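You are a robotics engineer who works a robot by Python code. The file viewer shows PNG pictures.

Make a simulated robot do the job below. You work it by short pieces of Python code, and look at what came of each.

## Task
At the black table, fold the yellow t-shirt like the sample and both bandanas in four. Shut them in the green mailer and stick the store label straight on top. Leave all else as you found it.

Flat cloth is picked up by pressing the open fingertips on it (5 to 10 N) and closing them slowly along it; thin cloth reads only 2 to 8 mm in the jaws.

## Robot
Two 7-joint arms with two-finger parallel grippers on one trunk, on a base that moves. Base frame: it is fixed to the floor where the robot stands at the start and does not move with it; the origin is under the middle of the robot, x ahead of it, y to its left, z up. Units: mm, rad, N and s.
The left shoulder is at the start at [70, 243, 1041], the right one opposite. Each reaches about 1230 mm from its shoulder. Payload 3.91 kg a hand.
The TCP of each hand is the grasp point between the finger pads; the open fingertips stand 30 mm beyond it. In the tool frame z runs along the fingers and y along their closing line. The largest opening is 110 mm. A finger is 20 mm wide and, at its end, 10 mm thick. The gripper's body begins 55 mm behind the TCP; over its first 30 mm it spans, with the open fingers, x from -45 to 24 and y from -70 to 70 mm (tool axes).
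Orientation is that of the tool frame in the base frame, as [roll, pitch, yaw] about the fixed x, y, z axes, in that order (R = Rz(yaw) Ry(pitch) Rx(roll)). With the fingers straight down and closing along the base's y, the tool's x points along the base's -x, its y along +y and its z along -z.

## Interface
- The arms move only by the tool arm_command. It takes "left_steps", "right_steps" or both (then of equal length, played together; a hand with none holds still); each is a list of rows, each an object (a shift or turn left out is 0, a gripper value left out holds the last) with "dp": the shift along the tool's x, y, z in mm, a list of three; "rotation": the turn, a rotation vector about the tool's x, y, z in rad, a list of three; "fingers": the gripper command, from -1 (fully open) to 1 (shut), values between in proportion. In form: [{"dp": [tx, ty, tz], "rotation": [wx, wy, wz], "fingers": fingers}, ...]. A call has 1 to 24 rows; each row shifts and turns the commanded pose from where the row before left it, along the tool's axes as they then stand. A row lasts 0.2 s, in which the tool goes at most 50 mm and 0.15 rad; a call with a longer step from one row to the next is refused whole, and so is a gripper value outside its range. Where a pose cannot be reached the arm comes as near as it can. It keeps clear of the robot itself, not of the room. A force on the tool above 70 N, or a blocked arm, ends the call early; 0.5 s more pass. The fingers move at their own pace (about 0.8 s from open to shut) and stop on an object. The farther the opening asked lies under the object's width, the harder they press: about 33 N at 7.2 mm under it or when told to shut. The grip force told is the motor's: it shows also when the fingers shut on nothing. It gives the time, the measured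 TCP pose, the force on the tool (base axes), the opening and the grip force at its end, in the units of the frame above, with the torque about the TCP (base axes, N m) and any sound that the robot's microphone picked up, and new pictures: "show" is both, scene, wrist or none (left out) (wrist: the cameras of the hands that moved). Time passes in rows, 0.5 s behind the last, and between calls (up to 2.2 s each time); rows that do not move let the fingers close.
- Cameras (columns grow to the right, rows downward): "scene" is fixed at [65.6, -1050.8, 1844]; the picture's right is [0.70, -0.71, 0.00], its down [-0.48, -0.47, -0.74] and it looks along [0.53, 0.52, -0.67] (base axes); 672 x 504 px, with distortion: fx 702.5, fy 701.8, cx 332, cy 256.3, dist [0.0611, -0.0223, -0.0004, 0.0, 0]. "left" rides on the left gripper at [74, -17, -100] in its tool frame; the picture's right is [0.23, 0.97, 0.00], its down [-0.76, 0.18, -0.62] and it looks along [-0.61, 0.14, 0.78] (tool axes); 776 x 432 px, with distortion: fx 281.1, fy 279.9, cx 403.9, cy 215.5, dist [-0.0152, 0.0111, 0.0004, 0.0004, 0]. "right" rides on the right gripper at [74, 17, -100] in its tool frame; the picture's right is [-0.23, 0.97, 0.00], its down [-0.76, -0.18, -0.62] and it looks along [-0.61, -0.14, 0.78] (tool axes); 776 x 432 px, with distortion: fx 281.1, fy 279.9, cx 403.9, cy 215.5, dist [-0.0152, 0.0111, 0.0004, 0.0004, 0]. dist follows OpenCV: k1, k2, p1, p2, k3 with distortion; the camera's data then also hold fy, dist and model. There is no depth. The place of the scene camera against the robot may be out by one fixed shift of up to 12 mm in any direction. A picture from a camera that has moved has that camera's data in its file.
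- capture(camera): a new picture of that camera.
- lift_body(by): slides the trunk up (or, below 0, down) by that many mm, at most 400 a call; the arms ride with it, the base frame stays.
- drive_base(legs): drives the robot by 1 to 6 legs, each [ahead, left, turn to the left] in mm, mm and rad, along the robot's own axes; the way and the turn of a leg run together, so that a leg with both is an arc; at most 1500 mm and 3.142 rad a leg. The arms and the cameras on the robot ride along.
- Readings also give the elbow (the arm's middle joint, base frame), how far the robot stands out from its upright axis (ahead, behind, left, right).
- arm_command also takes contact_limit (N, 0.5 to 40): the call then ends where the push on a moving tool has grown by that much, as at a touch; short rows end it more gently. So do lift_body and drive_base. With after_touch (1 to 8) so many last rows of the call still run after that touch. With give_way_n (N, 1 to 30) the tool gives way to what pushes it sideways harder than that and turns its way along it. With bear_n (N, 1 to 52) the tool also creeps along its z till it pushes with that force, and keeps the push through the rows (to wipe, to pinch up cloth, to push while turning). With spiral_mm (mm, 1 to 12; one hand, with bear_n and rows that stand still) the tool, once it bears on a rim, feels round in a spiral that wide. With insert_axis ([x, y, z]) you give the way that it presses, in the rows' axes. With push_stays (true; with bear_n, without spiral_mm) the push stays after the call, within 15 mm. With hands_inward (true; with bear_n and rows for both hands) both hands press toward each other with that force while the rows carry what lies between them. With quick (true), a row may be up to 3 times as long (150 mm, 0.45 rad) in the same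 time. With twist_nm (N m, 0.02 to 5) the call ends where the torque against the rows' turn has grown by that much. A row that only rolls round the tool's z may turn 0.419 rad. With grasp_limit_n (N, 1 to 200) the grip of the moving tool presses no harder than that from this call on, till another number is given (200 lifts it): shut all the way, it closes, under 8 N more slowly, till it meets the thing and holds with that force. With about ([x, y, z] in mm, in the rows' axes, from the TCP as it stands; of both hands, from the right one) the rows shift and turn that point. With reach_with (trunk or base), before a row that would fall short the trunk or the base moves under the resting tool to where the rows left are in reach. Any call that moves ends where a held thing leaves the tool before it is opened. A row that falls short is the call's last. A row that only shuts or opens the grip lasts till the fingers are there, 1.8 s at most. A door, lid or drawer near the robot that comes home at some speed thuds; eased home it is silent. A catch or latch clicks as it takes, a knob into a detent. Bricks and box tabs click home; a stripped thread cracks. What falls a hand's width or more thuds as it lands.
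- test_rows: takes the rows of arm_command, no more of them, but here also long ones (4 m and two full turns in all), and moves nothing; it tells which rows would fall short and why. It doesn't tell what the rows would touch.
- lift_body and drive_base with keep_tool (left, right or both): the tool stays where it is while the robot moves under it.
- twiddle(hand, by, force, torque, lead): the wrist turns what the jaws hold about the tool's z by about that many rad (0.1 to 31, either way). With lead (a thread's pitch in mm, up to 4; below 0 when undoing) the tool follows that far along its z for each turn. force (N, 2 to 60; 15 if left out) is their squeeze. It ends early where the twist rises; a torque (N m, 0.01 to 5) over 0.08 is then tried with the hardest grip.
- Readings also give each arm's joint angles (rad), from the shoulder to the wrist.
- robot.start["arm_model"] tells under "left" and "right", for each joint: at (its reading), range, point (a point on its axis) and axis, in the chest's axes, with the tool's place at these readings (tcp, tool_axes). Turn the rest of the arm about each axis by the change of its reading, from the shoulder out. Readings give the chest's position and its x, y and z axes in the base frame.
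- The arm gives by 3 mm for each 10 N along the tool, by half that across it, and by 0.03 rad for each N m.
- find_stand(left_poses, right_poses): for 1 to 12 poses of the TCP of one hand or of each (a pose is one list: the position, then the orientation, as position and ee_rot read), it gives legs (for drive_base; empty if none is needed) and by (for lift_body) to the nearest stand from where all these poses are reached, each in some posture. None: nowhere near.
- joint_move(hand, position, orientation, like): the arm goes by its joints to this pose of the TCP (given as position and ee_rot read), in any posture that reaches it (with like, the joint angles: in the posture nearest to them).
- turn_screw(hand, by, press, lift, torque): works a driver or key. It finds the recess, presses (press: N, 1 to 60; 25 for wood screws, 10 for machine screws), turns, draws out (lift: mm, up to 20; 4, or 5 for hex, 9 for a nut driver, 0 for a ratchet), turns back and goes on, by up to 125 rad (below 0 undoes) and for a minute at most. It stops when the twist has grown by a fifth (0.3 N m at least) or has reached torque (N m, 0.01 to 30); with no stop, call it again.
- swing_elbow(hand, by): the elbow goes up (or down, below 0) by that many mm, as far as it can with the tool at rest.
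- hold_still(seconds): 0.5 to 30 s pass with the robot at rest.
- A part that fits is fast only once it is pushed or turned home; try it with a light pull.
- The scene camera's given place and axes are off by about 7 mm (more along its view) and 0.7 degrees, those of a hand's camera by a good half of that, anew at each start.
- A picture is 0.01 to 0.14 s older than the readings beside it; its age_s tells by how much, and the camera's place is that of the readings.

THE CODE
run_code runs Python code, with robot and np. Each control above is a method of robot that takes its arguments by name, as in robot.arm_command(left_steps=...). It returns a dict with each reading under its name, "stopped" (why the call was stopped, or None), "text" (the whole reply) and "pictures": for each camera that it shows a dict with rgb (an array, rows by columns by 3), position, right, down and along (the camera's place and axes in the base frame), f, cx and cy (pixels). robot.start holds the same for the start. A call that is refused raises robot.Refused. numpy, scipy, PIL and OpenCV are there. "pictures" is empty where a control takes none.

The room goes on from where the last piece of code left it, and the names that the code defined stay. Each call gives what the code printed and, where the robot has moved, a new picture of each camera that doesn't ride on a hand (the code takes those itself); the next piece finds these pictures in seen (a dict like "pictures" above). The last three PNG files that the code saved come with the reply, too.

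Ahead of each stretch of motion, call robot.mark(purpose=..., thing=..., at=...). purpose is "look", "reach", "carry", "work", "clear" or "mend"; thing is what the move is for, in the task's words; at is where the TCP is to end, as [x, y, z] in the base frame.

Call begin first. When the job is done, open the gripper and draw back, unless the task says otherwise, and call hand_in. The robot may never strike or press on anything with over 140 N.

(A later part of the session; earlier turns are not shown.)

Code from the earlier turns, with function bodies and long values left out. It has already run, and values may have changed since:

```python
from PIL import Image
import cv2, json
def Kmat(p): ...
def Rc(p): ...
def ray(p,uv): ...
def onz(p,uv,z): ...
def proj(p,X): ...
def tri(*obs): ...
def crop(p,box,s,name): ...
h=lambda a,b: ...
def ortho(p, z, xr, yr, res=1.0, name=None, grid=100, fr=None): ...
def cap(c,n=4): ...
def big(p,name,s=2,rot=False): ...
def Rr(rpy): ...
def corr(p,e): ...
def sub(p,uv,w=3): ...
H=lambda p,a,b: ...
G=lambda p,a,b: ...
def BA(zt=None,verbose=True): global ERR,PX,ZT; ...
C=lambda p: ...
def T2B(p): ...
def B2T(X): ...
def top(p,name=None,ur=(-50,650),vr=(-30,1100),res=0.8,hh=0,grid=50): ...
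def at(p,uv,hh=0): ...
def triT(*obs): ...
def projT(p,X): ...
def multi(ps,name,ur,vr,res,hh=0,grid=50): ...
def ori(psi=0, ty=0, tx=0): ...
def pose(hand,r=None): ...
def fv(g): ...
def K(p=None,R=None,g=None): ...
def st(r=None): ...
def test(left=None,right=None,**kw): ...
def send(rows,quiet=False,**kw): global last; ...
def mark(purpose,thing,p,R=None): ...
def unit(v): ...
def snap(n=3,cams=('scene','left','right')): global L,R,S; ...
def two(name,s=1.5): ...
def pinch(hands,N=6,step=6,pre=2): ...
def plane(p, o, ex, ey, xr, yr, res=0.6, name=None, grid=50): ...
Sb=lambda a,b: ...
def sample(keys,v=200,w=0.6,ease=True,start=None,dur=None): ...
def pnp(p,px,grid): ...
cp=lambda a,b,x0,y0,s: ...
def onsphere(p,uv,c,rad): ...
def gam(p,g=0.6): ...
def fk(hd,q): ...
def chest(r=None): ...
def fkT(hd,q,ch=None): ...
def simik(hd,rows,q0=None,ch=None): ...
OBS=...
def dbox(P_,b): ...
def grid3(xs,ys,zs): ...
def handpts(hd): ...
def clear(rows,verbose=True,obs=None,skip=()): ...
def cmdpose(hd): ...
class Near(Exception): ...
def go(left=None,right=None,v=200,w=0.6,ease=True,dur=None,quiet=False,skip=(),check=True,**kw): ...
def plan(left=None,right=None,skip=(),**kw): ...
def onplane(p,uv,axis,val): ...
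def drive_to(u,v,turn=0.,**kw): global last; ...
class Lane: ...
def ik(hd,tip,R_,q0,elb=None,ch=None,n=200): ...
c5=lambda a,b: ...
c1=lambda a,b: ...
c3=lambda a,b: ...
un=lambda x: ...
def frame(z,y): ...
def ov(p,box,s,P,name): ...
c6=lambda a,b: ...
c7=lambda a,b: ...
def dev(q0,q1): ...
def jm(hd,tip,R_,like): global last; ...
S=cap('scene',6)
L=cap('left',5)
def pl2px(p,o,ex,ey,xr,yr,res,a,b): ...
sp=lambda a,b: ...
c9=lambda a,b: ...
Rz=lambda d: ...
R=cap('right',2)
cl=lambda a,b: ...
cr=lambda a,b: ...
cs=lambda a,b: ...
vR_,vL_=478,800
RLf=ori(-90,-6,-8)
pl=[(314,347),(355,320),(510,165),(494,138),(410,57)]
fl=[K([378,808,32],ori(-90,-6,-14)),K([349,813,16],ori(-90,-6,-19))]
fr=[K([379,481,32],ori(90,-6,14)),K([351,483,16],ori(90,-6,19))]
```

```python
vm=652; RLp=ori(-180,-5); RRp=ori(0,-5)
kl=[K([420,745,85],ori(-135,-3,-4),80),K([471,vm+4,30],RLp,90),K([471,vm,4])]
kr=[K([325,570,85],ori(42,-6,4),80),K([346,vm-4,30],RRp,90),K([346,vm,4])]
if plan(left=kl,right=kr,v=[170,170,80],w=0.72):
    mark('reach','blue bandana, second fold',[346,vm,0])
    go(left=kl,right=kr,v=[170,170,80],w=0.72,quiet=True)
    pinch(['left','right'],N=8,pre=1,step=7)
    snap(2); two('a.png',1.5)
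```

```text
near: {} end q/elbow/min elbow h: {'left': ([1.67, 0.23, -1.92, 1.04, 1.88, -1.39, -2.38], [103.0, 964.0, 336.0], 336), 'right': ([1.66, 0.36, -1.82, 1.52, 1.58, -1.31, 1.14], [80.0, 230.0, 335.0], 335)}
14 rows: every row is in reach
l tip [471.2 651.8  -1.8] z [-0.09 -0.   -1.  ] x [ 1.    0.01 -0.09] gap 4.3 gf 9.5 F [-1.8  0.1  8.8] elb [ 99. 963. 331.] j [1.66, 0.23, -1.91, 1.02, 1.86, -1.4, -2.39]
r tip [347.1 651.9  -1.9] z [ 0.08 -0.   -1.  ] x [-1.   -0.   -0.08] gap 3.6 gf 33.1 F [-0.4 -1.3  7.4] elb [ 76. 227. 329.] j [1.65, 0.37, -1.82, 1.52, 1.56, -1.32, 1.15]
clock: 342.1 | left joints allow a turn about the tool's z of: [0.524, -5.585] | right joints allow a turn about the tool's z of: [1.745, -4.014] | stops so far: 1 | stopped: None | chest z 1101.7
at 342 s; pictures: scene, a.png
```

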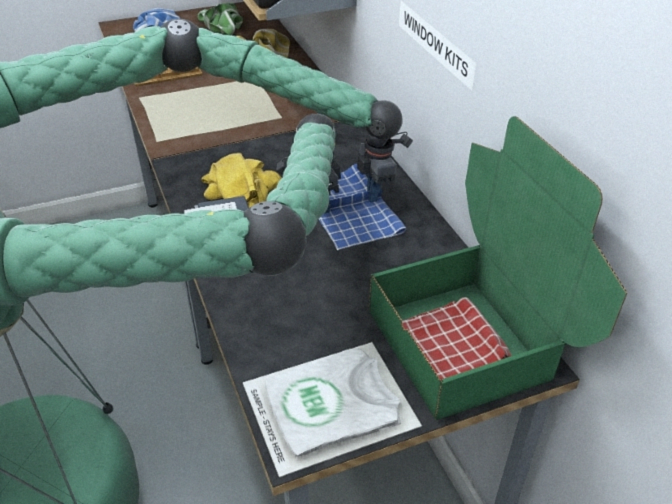

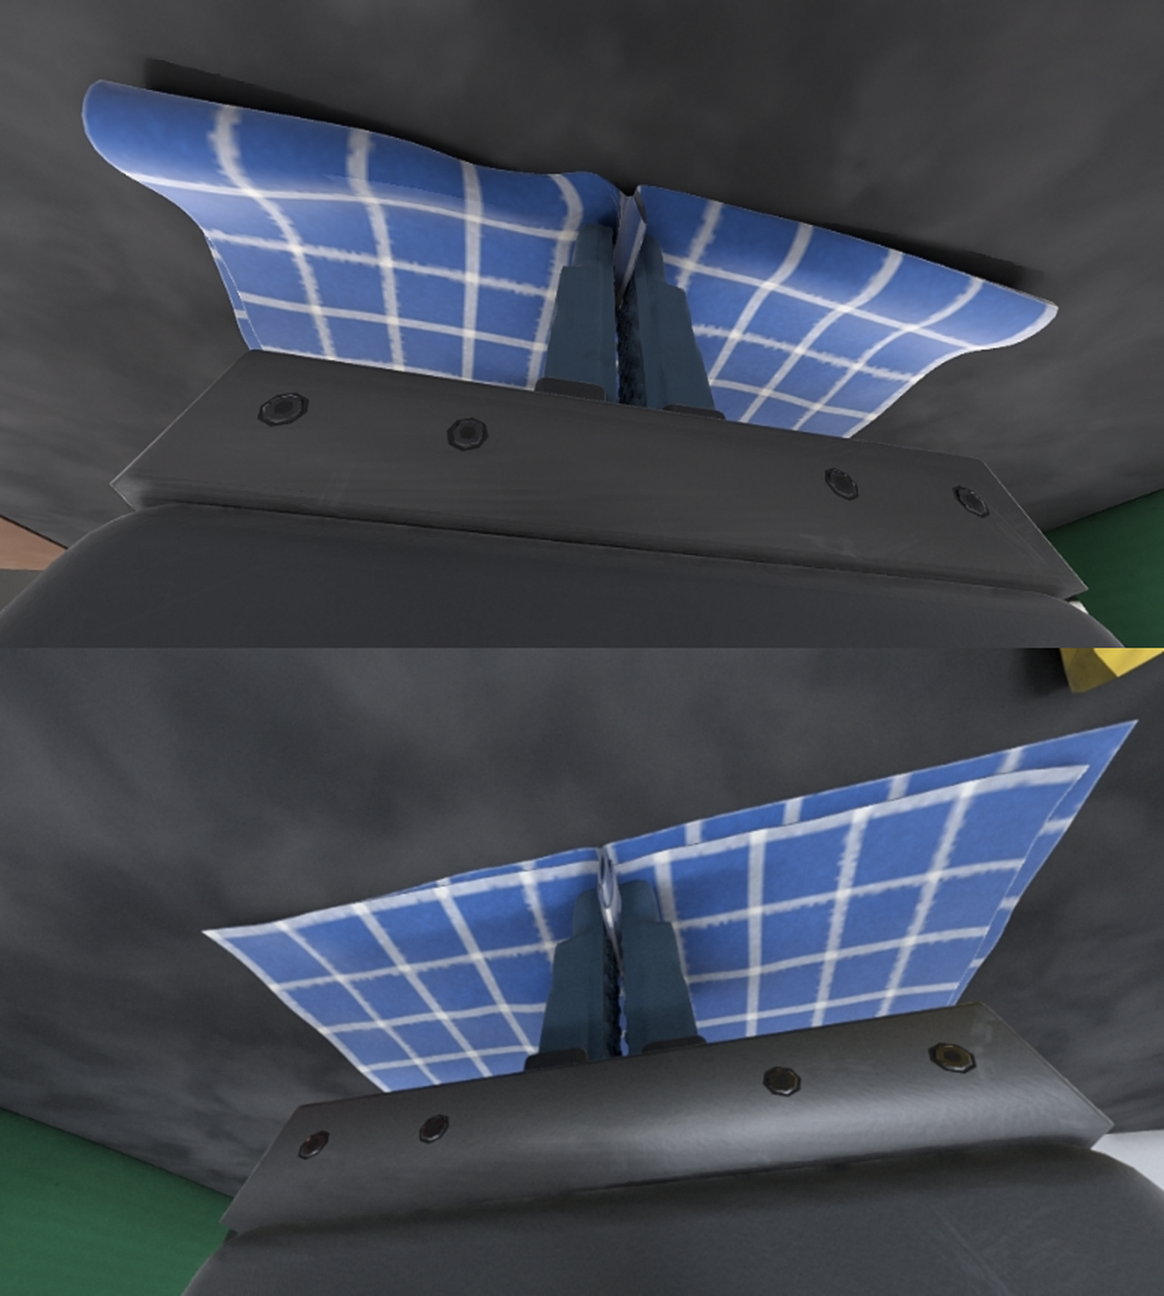

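```python
def pairK(cs,half=62,ty=-5):
    kl=[];kr=[]
    for (u_,v_,hh,th) in cs:
        d=half*np.array([np.cos(np.radians(th)),np.sin(np.radians(th)),0]); c=np.array([u_,v_,hh],float)
        kl.append(K(c+d,ori(-180+th,ty))); kr.append(K(c-d,ori(th,ty)))
    return kl,kr
kl,kr=pairK([(409,652,30,0),(407,648,165,0),(390,570,240,30),(360,470,266,62),(335,385,270,90)],62.5)
if plan(left=kl,right=kr,v=[80,140,150,150,140],w=0.5):
    mark('carry','blue bandana into the green mailer',[464,162,36])
    go(left=kl,right=kr,v=[80,140,150,150,140],w=0.5)
    snap(1); two('a.png',1.2)
```

```text
near: {} end q/elbow/min elbow h: {'left': ([2.05, 0.08, -1.92, 1.24, 2.15, -1.38, -0.52], [57.0, 885.0, 534.0], 332), 'right': ([1.83, 0.83, -1.57, 1.54, 1.8, -1.7, -0.85], [-61.0, 15.0, 398.0], 331)}
24 rows: every row is in reach
l tip [334.2 448.5 270.7] z [-0.01 -0.08 -1.  ] x [ 0.01  1.   -0.08] gap 3.9 gf 7.8 F [ 0.4 -0.1  0.2] elb [ 52. 892. 535.] j [2.05, 0.1, -1.91, 1.27, 2.15, -1.38, -0.52]
r tip [333.2 322.4 269.9] z [-0.    0.08 -1.  ] x [-0.   -1.   -0.08] gap 3.6 gf 32.9 F [-0.3  0.7  0.5] elb [-68.   9. 396.] j [1.83, 0.84, -1.56, 1.57, 1.8, -1.71, -0.83]
clock: 347.4 | left joints allow a turn about the tool's z of: [2.443, -3.84] | right joints allow a turn about the tool's z of: [3.84, -2.094] | stops so far: 1 | stopped: None | chest z 1101.2
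at 349 s; pictures: scene, a.png
```

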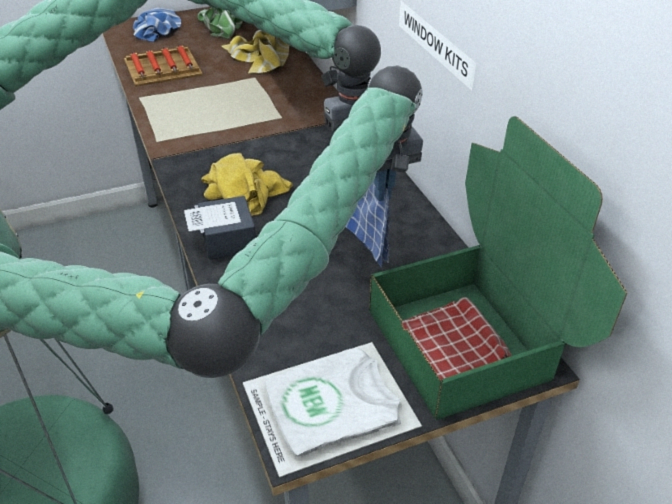

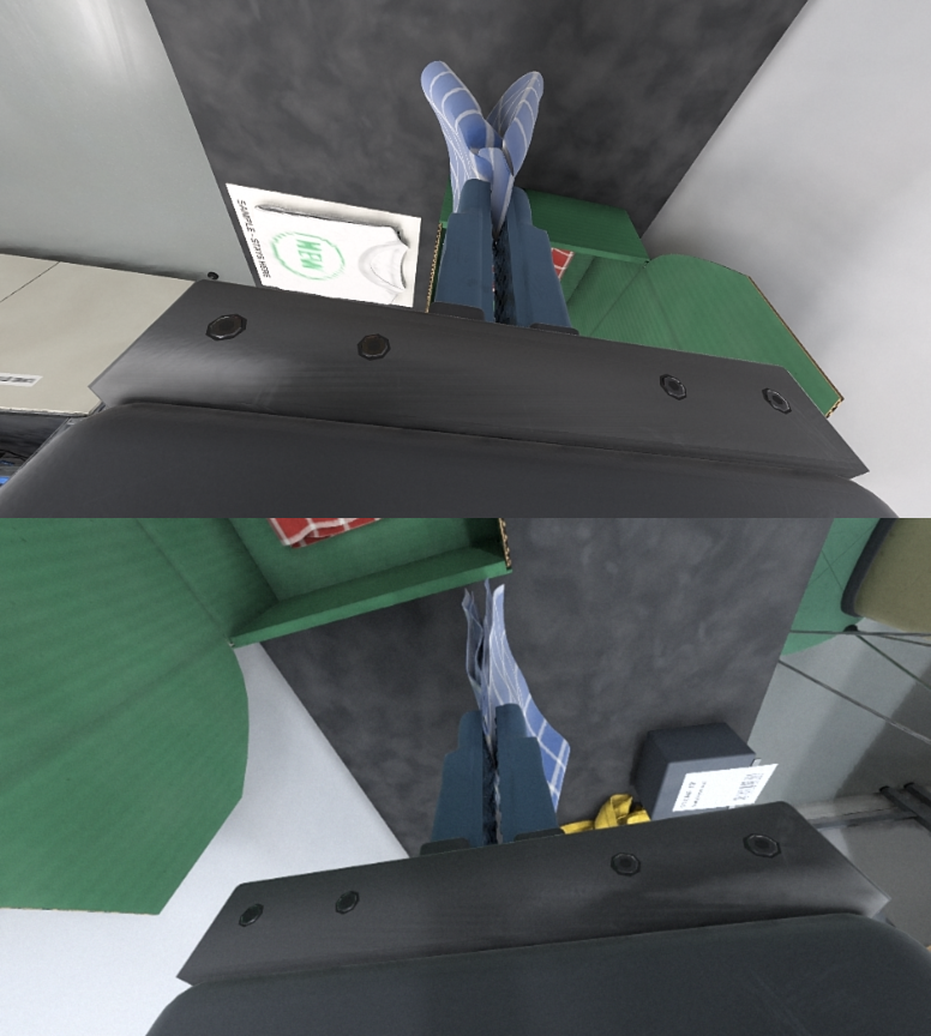

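```python
snap(3)
Image.fromarray(np.hstack([np.array(crop(L,(330,30,480,230),4,'a.png')),np.array(crop(R,(350,30,500,260),4,'a.png').resize((522,800)))])).save('a.png')
crop(S,(330,160,410,280),8,'b.png')
print(triT((L,(435/1.2,63/1.2)),(R,(570/1.2,(742-518.4)/1.2))),triT((L,(435/1.2,63/1.2)),(S,(347,226))))
for uv in[(435,63),(535,73)]: print([at(L,np.array(uv)/1.2,hh) for hh in(130,140)])
for uv in[(466,590),(488,580),(502,586)]: print([at(R,(uv[0]/1.2,(uv[1]-518.4)/1.2),hh) for hh in(130,)])
```

```text
(array([282.9, 459.7, 123.1]), [4.3, 4.3]) (array([301.8, 451.5, 115.7]), [16.8, 16.8])
[array([288. , 461.8, 130. ]), array([289.1, 464.4, 140. ])]
[array([357.9, 470.8, 130. ]), array([356.3, 473.1, 140. ])]
[array([342.9, 299. , 130. ])]
[array([326.3, 296.5, 130. ])]
[array([317.6, 302.5, 130. ])]
at 349 s; pictures: a.png, b.png
```

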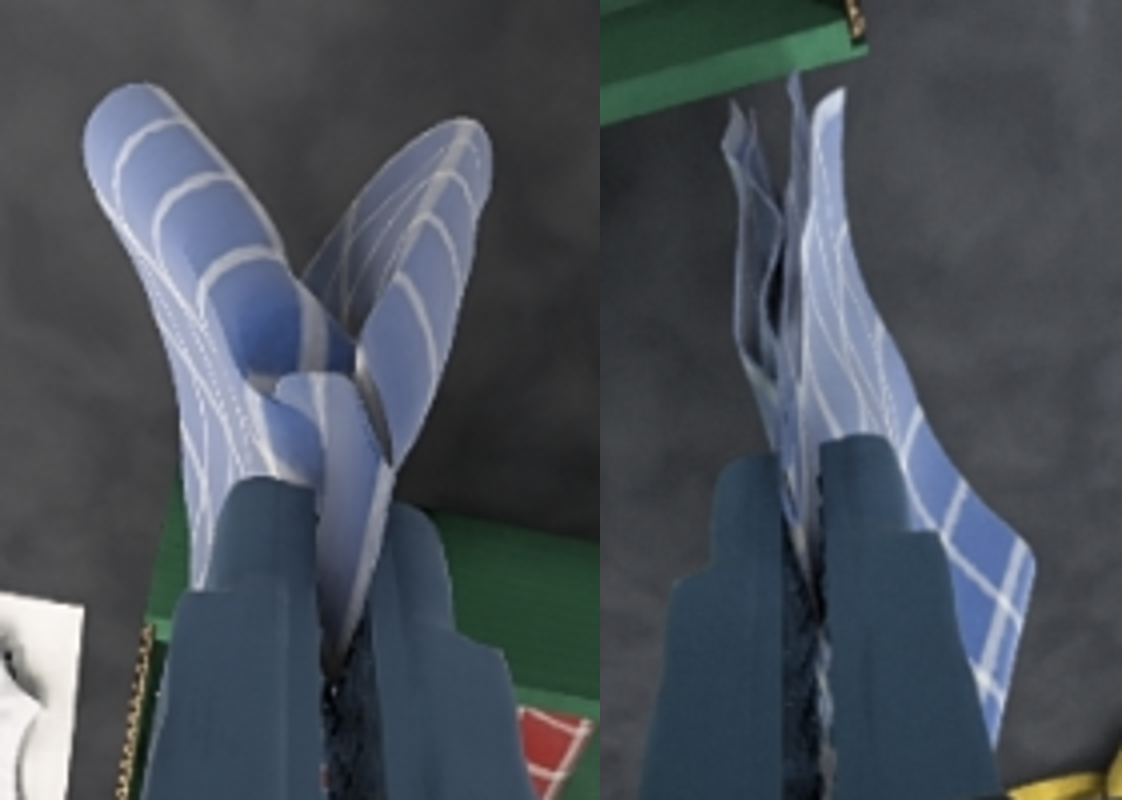

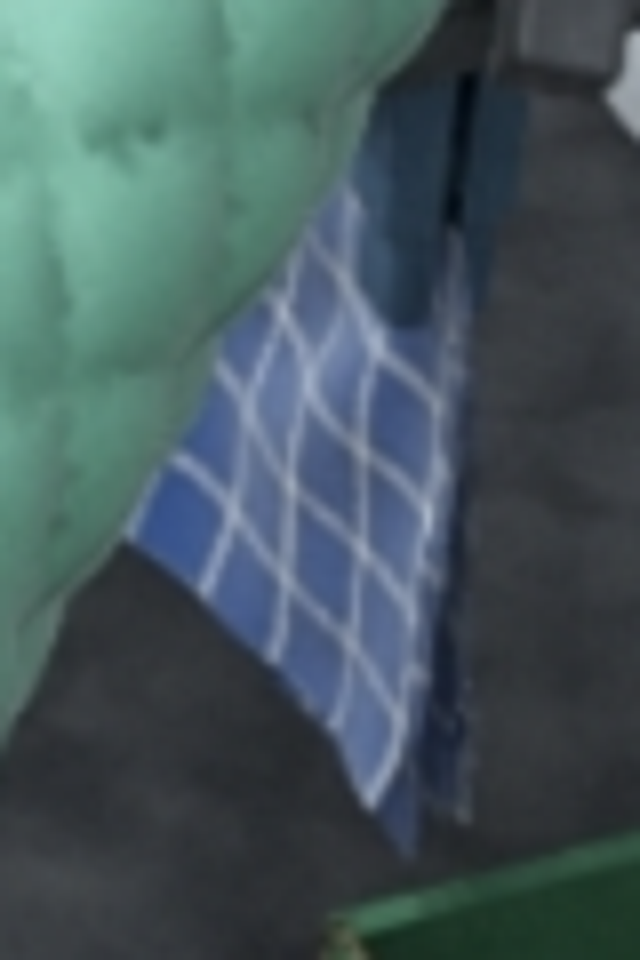

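```python
kl=[K([374,448.5,272])]; kr=[K([374,323,272])]
go(left=kl,right=kr,v=80,quiet=True)
drive_to(-505,412,0.0)
snap(2); two('a.png',1.2); multi([L,R],'b.png',(280,570),(-10,330),0.6,hh=104)
```

```text
base [-510.  418.] -0.01
l tip [374.5 228.2 271.8] z [ 0.   -0.08 -1.  ] x [ 0.    1.   -0.08] gap 3.9 gf 8.2 F [ 0.1 -0.2 -0.1] elb [ 59. 653. 522.] j [2.02, 0.06, -1.92, 1.14, 2.15, -1.41, -0.59]
r tip [374.5 102.3 271.5] z [ 0.    0.08 -1.  ] x [-0.01 -1.   -0.08] gap 3.6 gf 32.9 F [-0.1 -0.   0.4] elb [ -47. -185.  401.] j [1.82, 0.78, -1.58, 1.44, 1.79, -1.7, -0.89]
clock: 352.8 | stops so far: 1 | stopped: None | chest z 1101.4
at 353 s; pictures: scene, a.png, b.png
```

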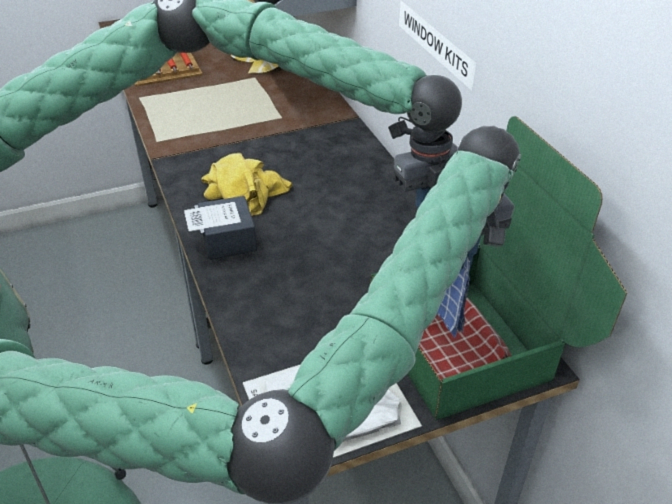

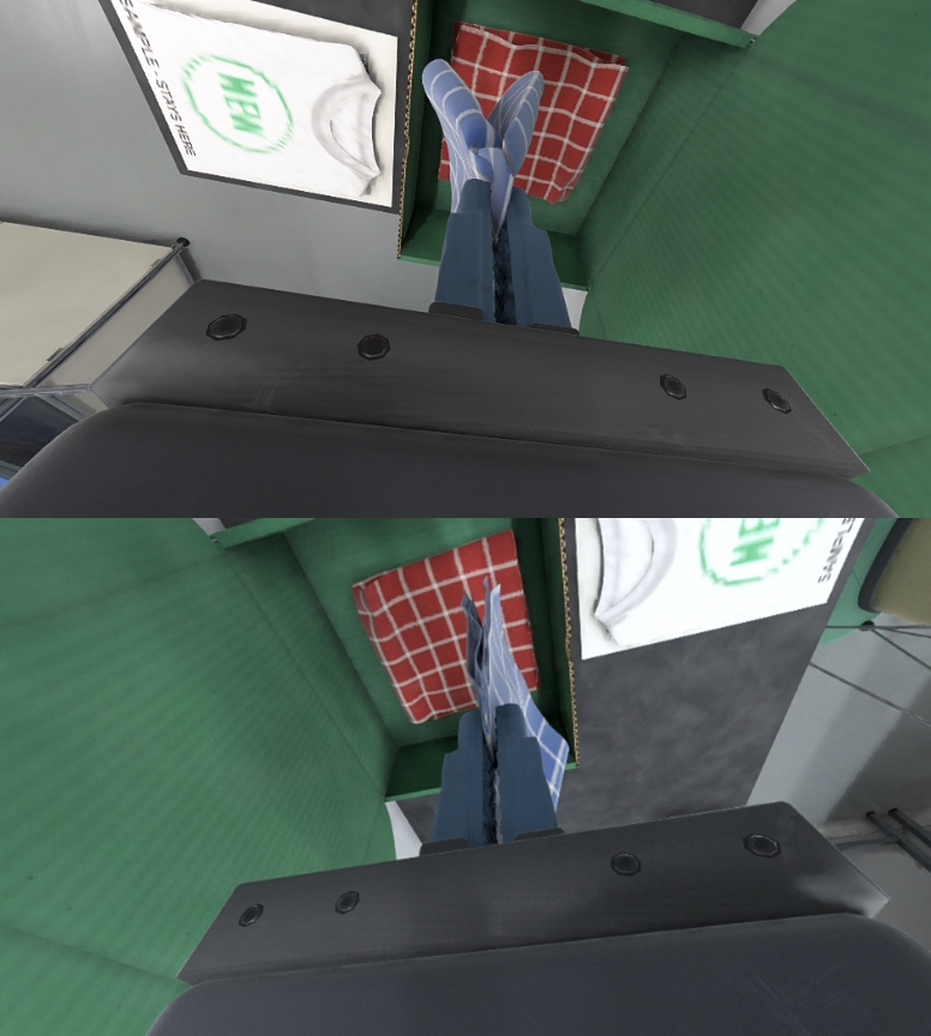

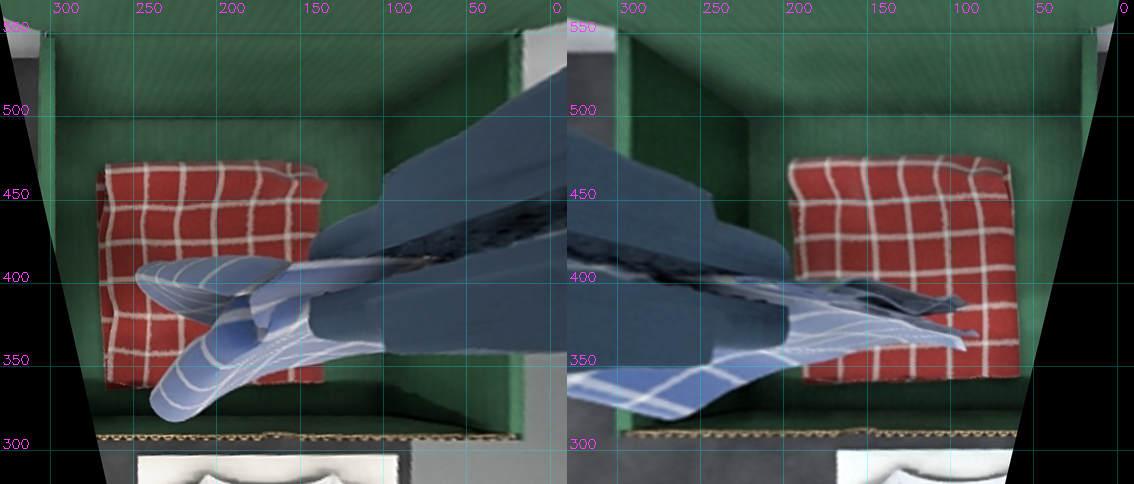

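```python
vL,vR=227,101
def layK(pl): return [K([u_,vL,hh],ori(-90,-5,-t)) for u_,hh,t in pl],[K([u_,vR,hh],ori(90,-5,t)) for u_,hh,t in pl]
kl,kr=layK([(372,228,0),(345,188,-5),(325,162,-8),(328,151,-8),(378,133,-3)])
k2l,k2r=layK([(458,42,0)])
if plan(left=kl+k2l,right=kr+k2r,v=90):
    go(left=kl,right=kr,v=[110,100,80,60,80]); snap(2); two('a.png',1.3)
```

```text
near: {} end q/elbow/min elbow h: {'left': ([1.74, -0.04, -2.02, 0.89, 2.05, -1.26, -0.73], [105.0, 595.0, 372.0], 372), 'right': ([1.59, 0.68, -1.65, 1.24, 1.67, -1.46, -1.03], [6.0, -144.0, 300.0], 300)}
19 rows: every row is in reach
l tip [377.6 227.5 132.9] z [-0.05 -0.09 -0.99] x [ 0.    1.   -0.09] gap 3.9 gf 8.6 F [0.2 0.3 0. ] elb [ 85. 648. 453.] j [1.89, 0.05, -1.98, 1.17, 2.11, -1.3, -0.59]
r tip [378.1 101.6 132.9] z [-0.05  0.08 -1.  ] x [-0.   -1.   -0.08] gap 3.6 gf 32.5 F [-0.   0.1  0.6] elb [ -40. -189.  343.] j [1.69, 0.79, -1.62, 1.47, 1.74, -1.59, -0.91]
clock: 356.9 | left joints allow a turn about the tool's z of: [2.443, -3.84] | right joints allow a turn about the tool's z of: [4.014, -2.094] | stops so far: 1 | stopped: None | chest z 1101.6
at 357 s; pictures: scene, a.png
```

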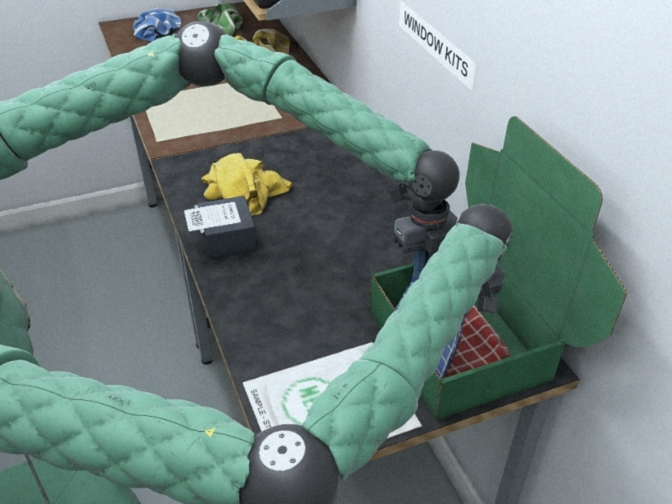

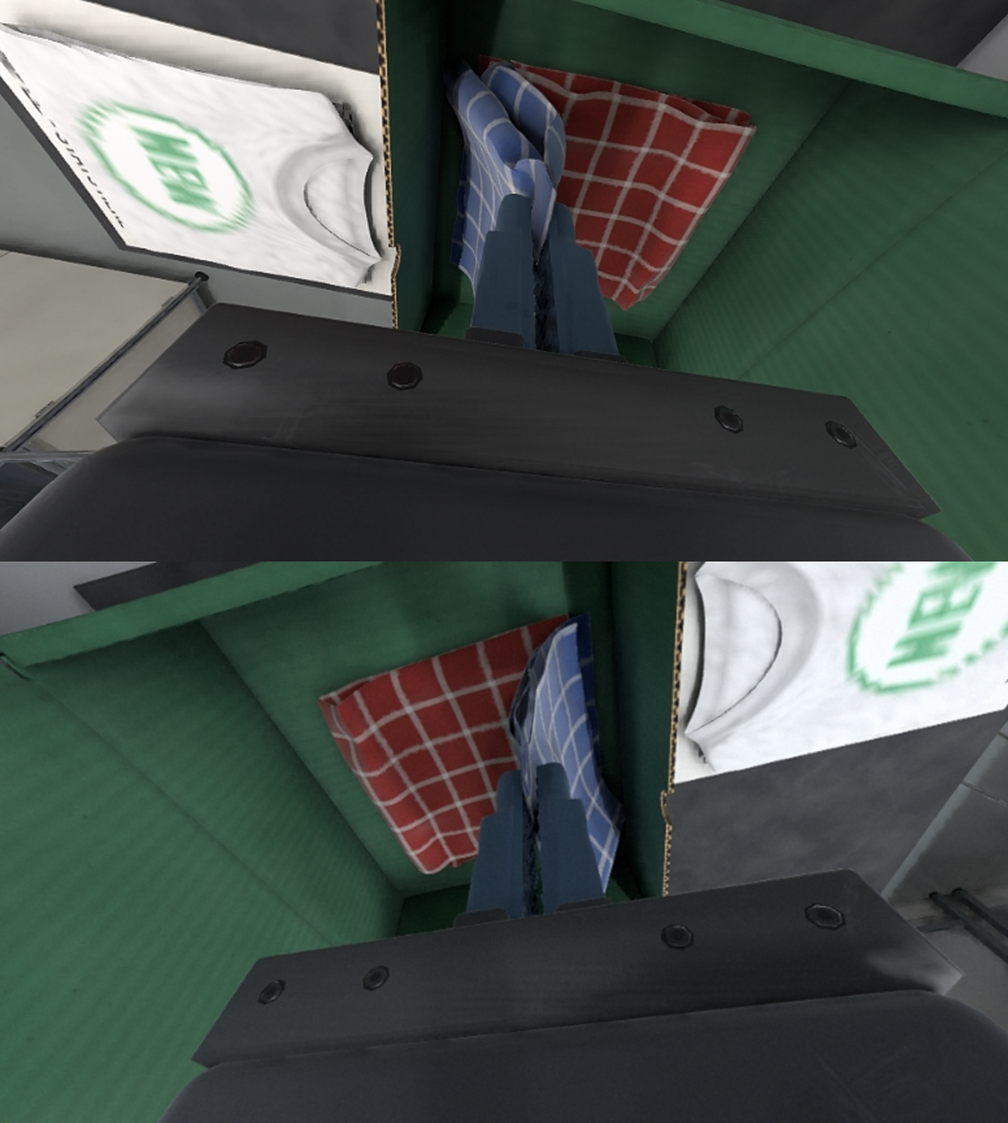

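```python
k2l,k2r=layK([(425,92,0),(462,42,2)])
go(left=k2l,right=k2r,v=90); snap(2); two('a.png',1.3); multi([L,R],'b.png',(300,560),(10,310),0.5,hh=14)
```

```text
l tip [462.3 227.5  42.4] z [ 0.03 -0.09 -1.  ] x [-0.    1.   -0.09] gap 3.9 gf 8.6 F [ 0.4 -0.   0.1] elb [ 99. 602. 376.] j [1.74, -0.03, -2.01, 0.92, 2.02, -1.23, -0.71]
r tip [461.8 101.5  42.7] z [ 0.04  0.09 -0.99] x [ 0.   -1.   -0.09] gap 3.6 gf 33.3 F [-0.2  0.1  0. ] elb [  -3. -147.  301.] j [1.58, 0.69, -1.64, 1.26, 1.65, -1.43, -1.02]
clock: 359.1 | left joints allow a turn about the tool's z of: [2.269, -3.84] | right joints allow a turn about the tool's z of: [4.014, -1.92] | stops so far: 1 | stopped: None | chest z 1101.5
at 359 s; pictures: scene, a.png, b.png
```

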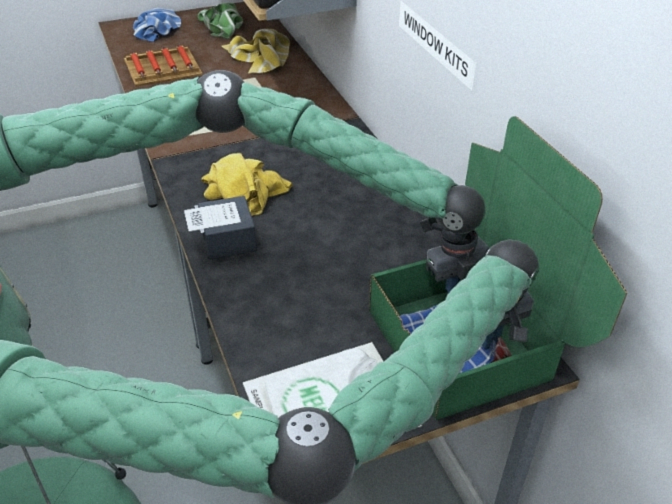

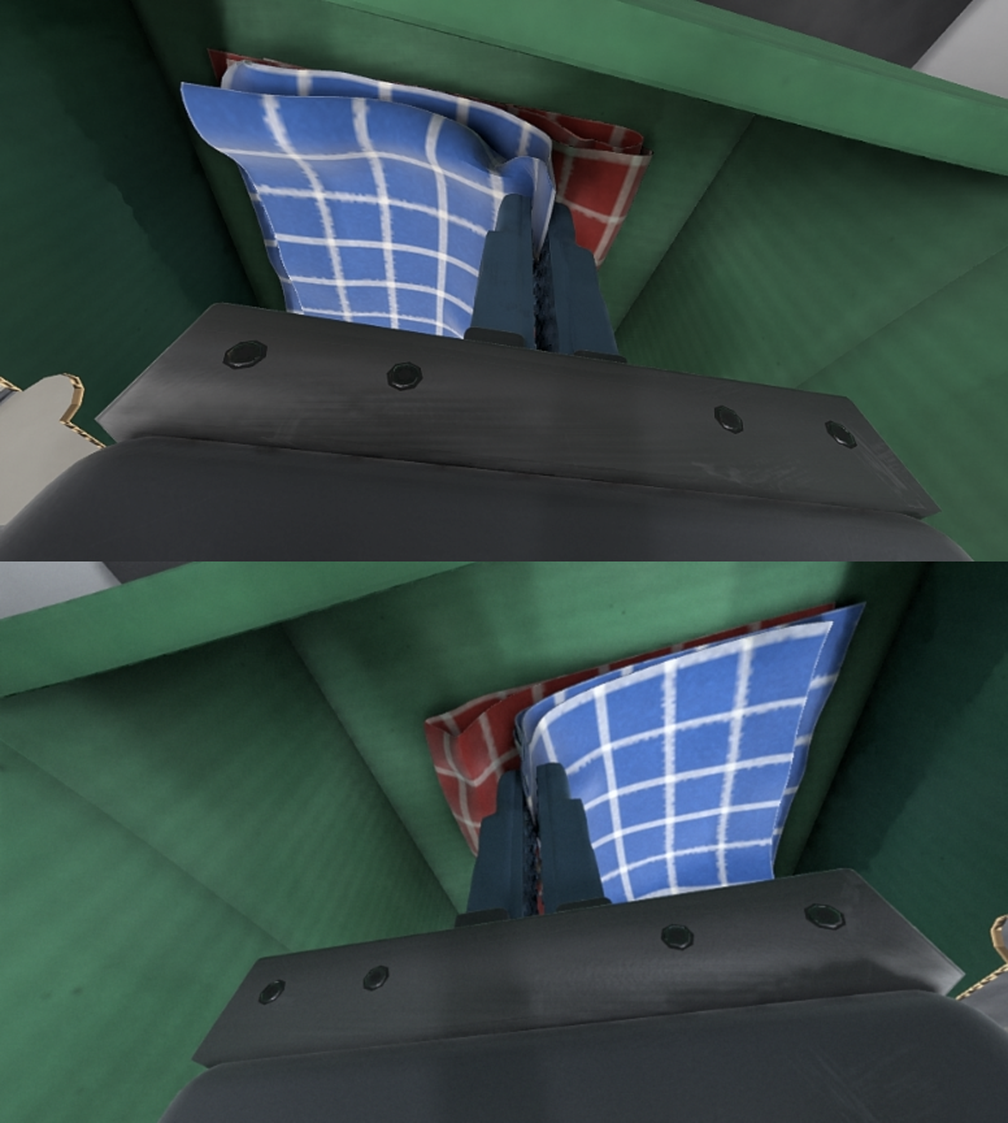

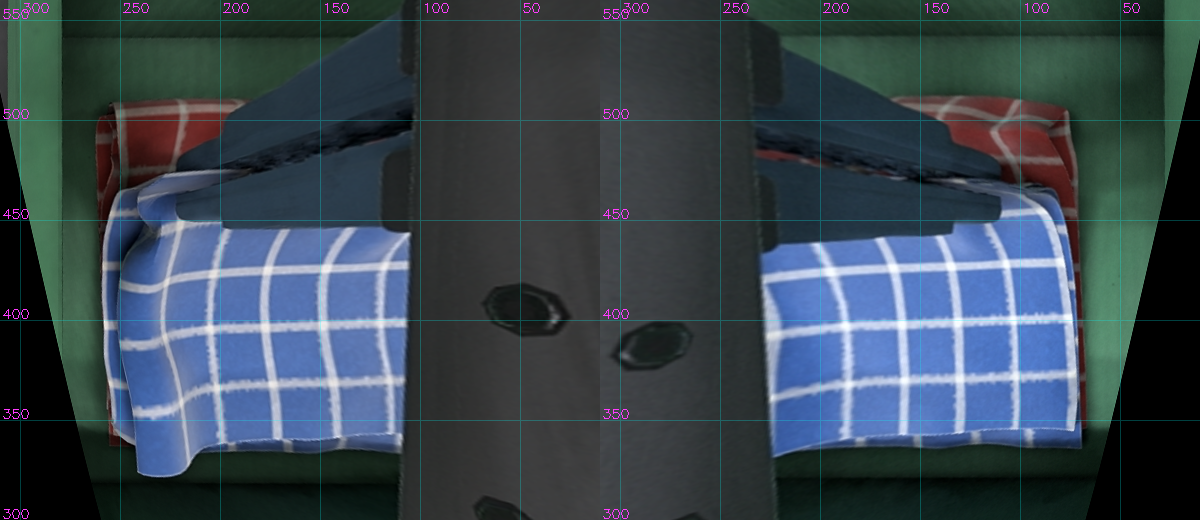

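```python
KL=[K([471,vL,42],ori(-90,-5,-4),28),K([488,vL,74],ori(-90,-5,-13),28),K([462,vL+12,165],ori(-88,-5,-8),32)]
KR=[K([471,vR,42],ori(90,-5,4),28),K([488,vR,74],ori(90,-5,13),28),K([462,vR+10,165],ori(88,-5,8),32)]
if plan(left=KL,right=KR,v=100,dur=[0.5,0.5,0.7]):
    mark('clear','blue bandana',[462,175,165])
    go(left=KL,right=KR,v=100,dur=[0.5,0.5,0.7])
    snap(2); two('a.png',1.2); multi([L,R],'b.png',(300,560),(10,310),0.5,hh=18)
```

```text
near: {('left', 'hand', 'lid'): (10, 5), ('left', 'hand', 'flaps'): (10, 5), ('right', 'hand', 'lid'): (10, 5), ('right', 'hand', 'flaps'): (10, 5)} end q/elbow/min elbow h: {'left': ([1.9, 0.02, -2.0, 1.02, 2.0, -1.24, -0.61], [90.0, 628.0, 455.0], 373), 'right': ([1.7, 0.71, -1.6, 1.33, 1.63, -1.48, -0.92], [-7.0, -158.0, 351.0], 297)}
11 rows: every row is in reach
l tip [462.3 238.  164.5] z [ 0.15 -0.07 -0.99] x [-0.04  1.   -0.08] gap 30.0 gf 0.1 F [-0.2  0.6  0.2] elb [ 81. 624. 461.] j [1.91, 0.01, -2.02, 1.02, 2.02, -1.24, -0.61]
r tip [461.6 111.2 164.5] z [ 0.14  0.08 -0.99] x [-0.04 -1.   -0.08] gap 30.1 gf 0.1 F [-0.1 -0.8  0.3] elb [ -12. -155.  357.] j [1.71, 0.71, -1.62, 1.32, 1.64, -1.48, -0.92]
clock: 361.7 | left joints allow a turn about the tool's z of: [2.269, -3.84] | right joints allow a turn about the tool's z of: [3.84, -1.92] | stops so far: 1 | stopped: None | chest z 1100.5
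at 362 s; pictures: scene, a.png, b.png
```

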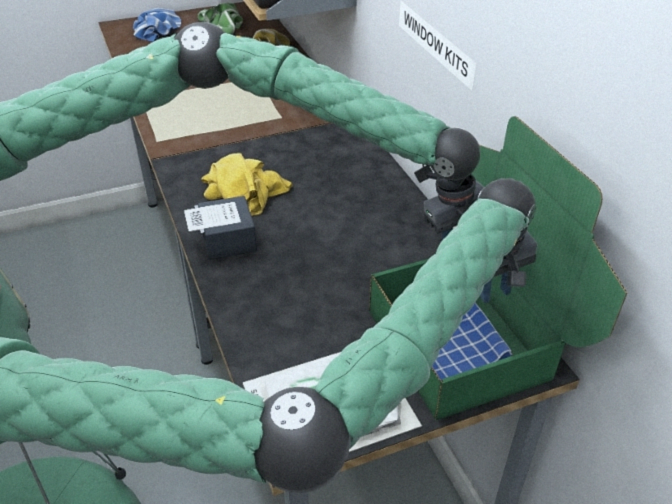

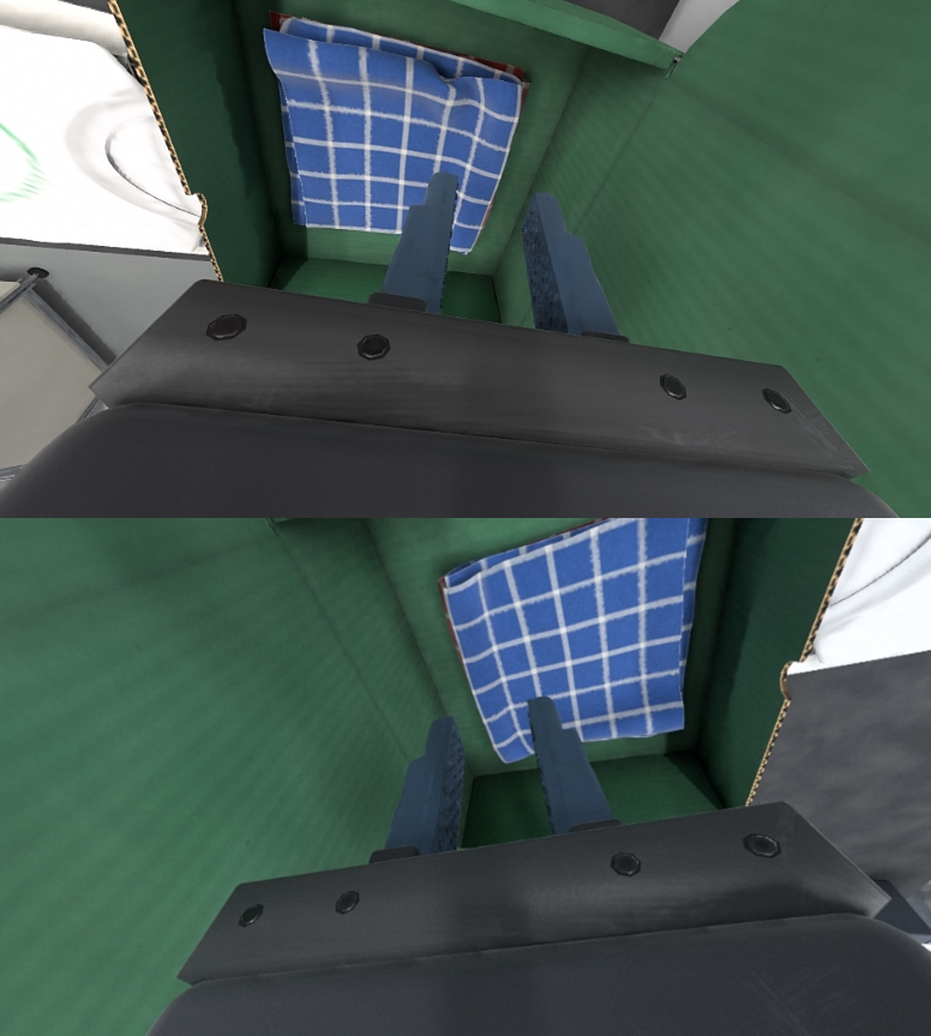

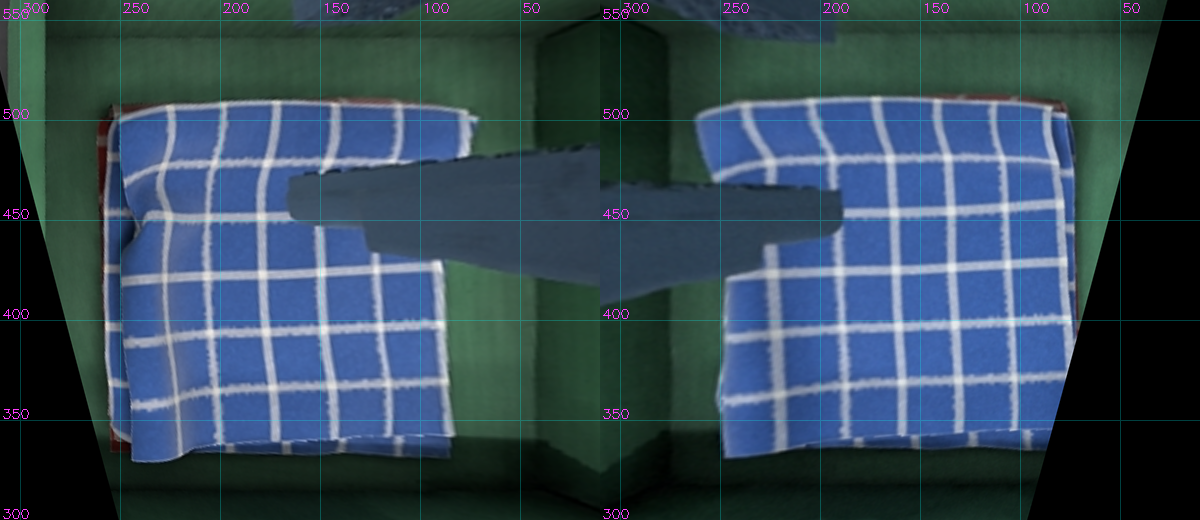

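```python
OBS['shirt']=([90,700,0],[305,940,70])
kl=[K([400,330,200],ori(-70,-2,-3),60),K([215,590,190],ori(-20,0),104)]
kr=[K([400,150,200],ori(88,-8,3),60),K([250,400,170],ori(95,-22),104)]
if plan(left=kl,right=kr,v=190,w=0.65):
    mark('reach','yellow t-shirt',[215,830,190])
    go(left=kl,right=kr,v=190,w=0.65,quiet=True)
    drive_to(-510,660,0.0)
    snap(4); two('a.png',1.5)
```

```text
near: {} end q/elbow/min elbow h: {'left': ([2.35, 0.64, -2.34, 1.96, 2.07, -1.16, 0.63], [-88.0, 957.0, 593.0], 470), 'right': ([1.66, 0.63, -1.52, 1.8, 1.84, -1.32, -0.51], [19.0, -122.0, 336.0], 336)}
13 rows: every row is in reach
base [-503.  659.] -0.009
l tip [216.3 831.3 190.4] z [-0.01 -0.   -1.  ] x [-0.94  0.35  0.  ] gap 105.0 gf 0.0 F [0.2 0.4 0.3] elb [ -77. 1226.  548.] j [2.24, 0.7, -2.19, 1.93, 2.0, -1.27, 0.66]
r tip [251.8 640.6 168.9] z [-0.03  0.38 -0.93] x [ 0.08 -0.92 -0.38] gap 104.2 gf 0.1 F [-0.2 -0.2  0.8] elb [ 13. 119. 333.] j [1.64, 0.64, -1.51, 1.8, 1.83, -1.32, -0.52]
clock: 367.8 | stops so far: 1 | stopped: None | chest z 1101.4
at 368 s; pictures: scene, a.png
```

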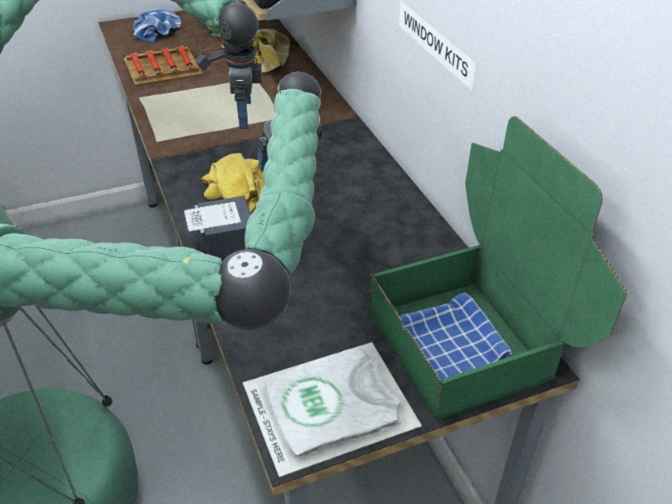

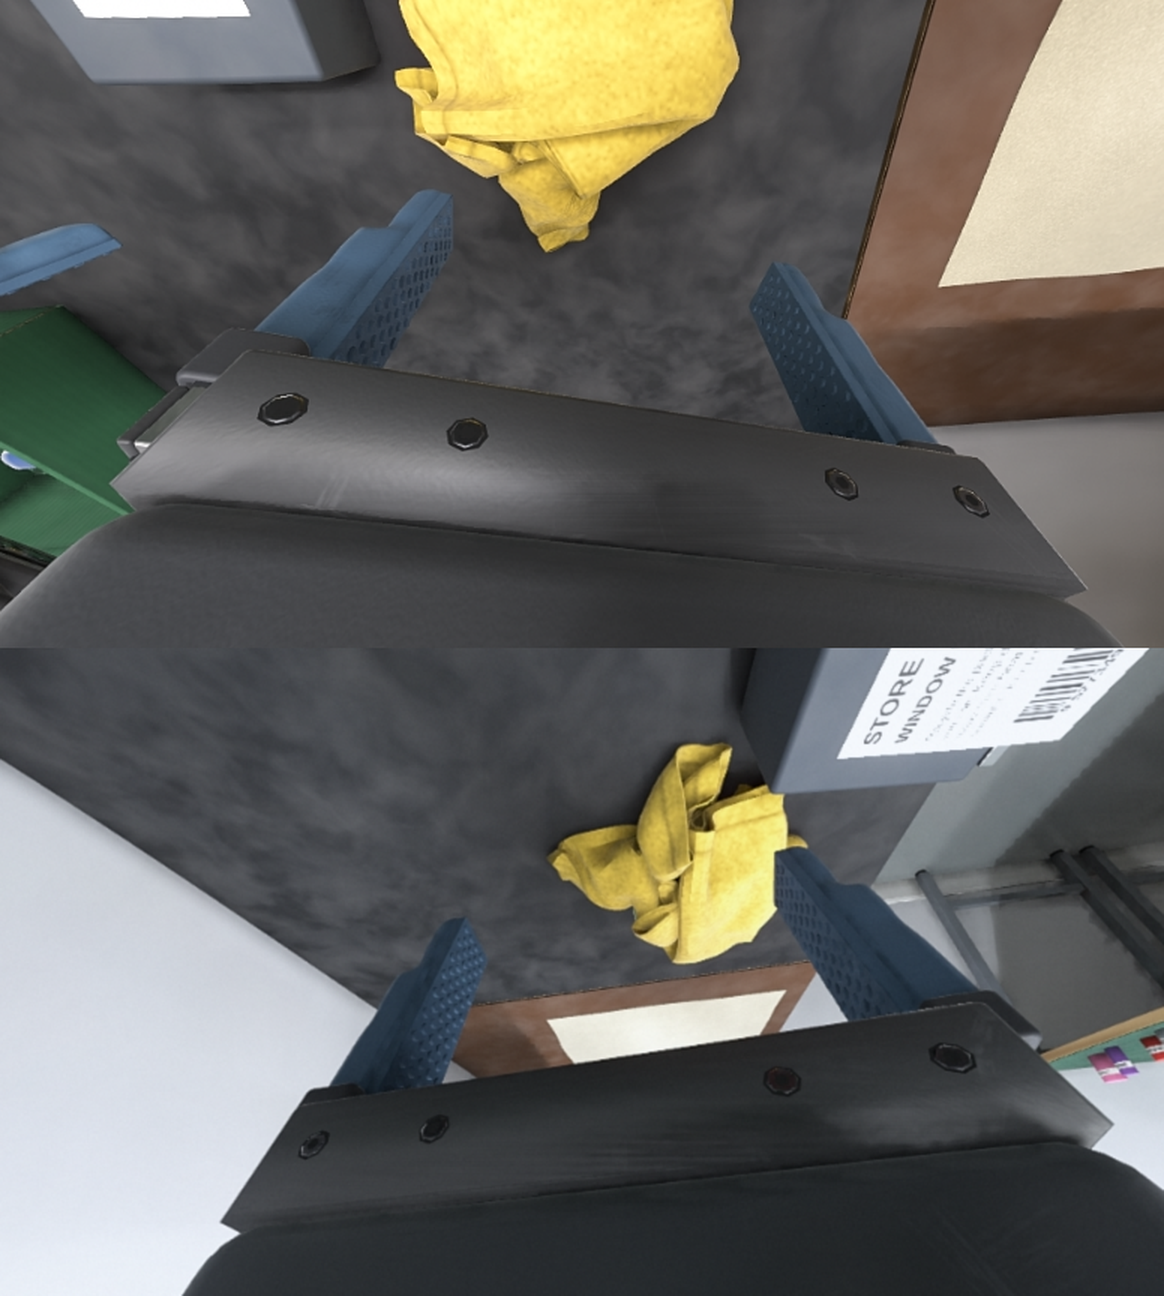

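```python
L=cap('left',10); R=cap('right',10); L11,R11=L,R
def enh(p,box,s,name=None,clip=3.0):
    im=np.array(Image.fromarray(p['rgb']).crop(box)); im=cv2.resize(im,None,fx=s,fy=s,interpolation=cv2.INTER_CUBIC)
    lab=cv2.cvtColor(im,cv2.COLOR_RGB2LAB); lab[...,0]=cv2.createCLAHE(clip,(4,4)).apply(lab[...,0]); im=cv2.cvtColor(lab,cv2.COLOR_LAB2RGB)
    if name: Image.fromarray(im).save(name)
    return im
_=enh(L,(250,0,510,180),5,'a.png'); _=enh(R,(350,50,560,225),6,'b.png')
```

```text
at 368 s; pictures: a.png, b.png
```

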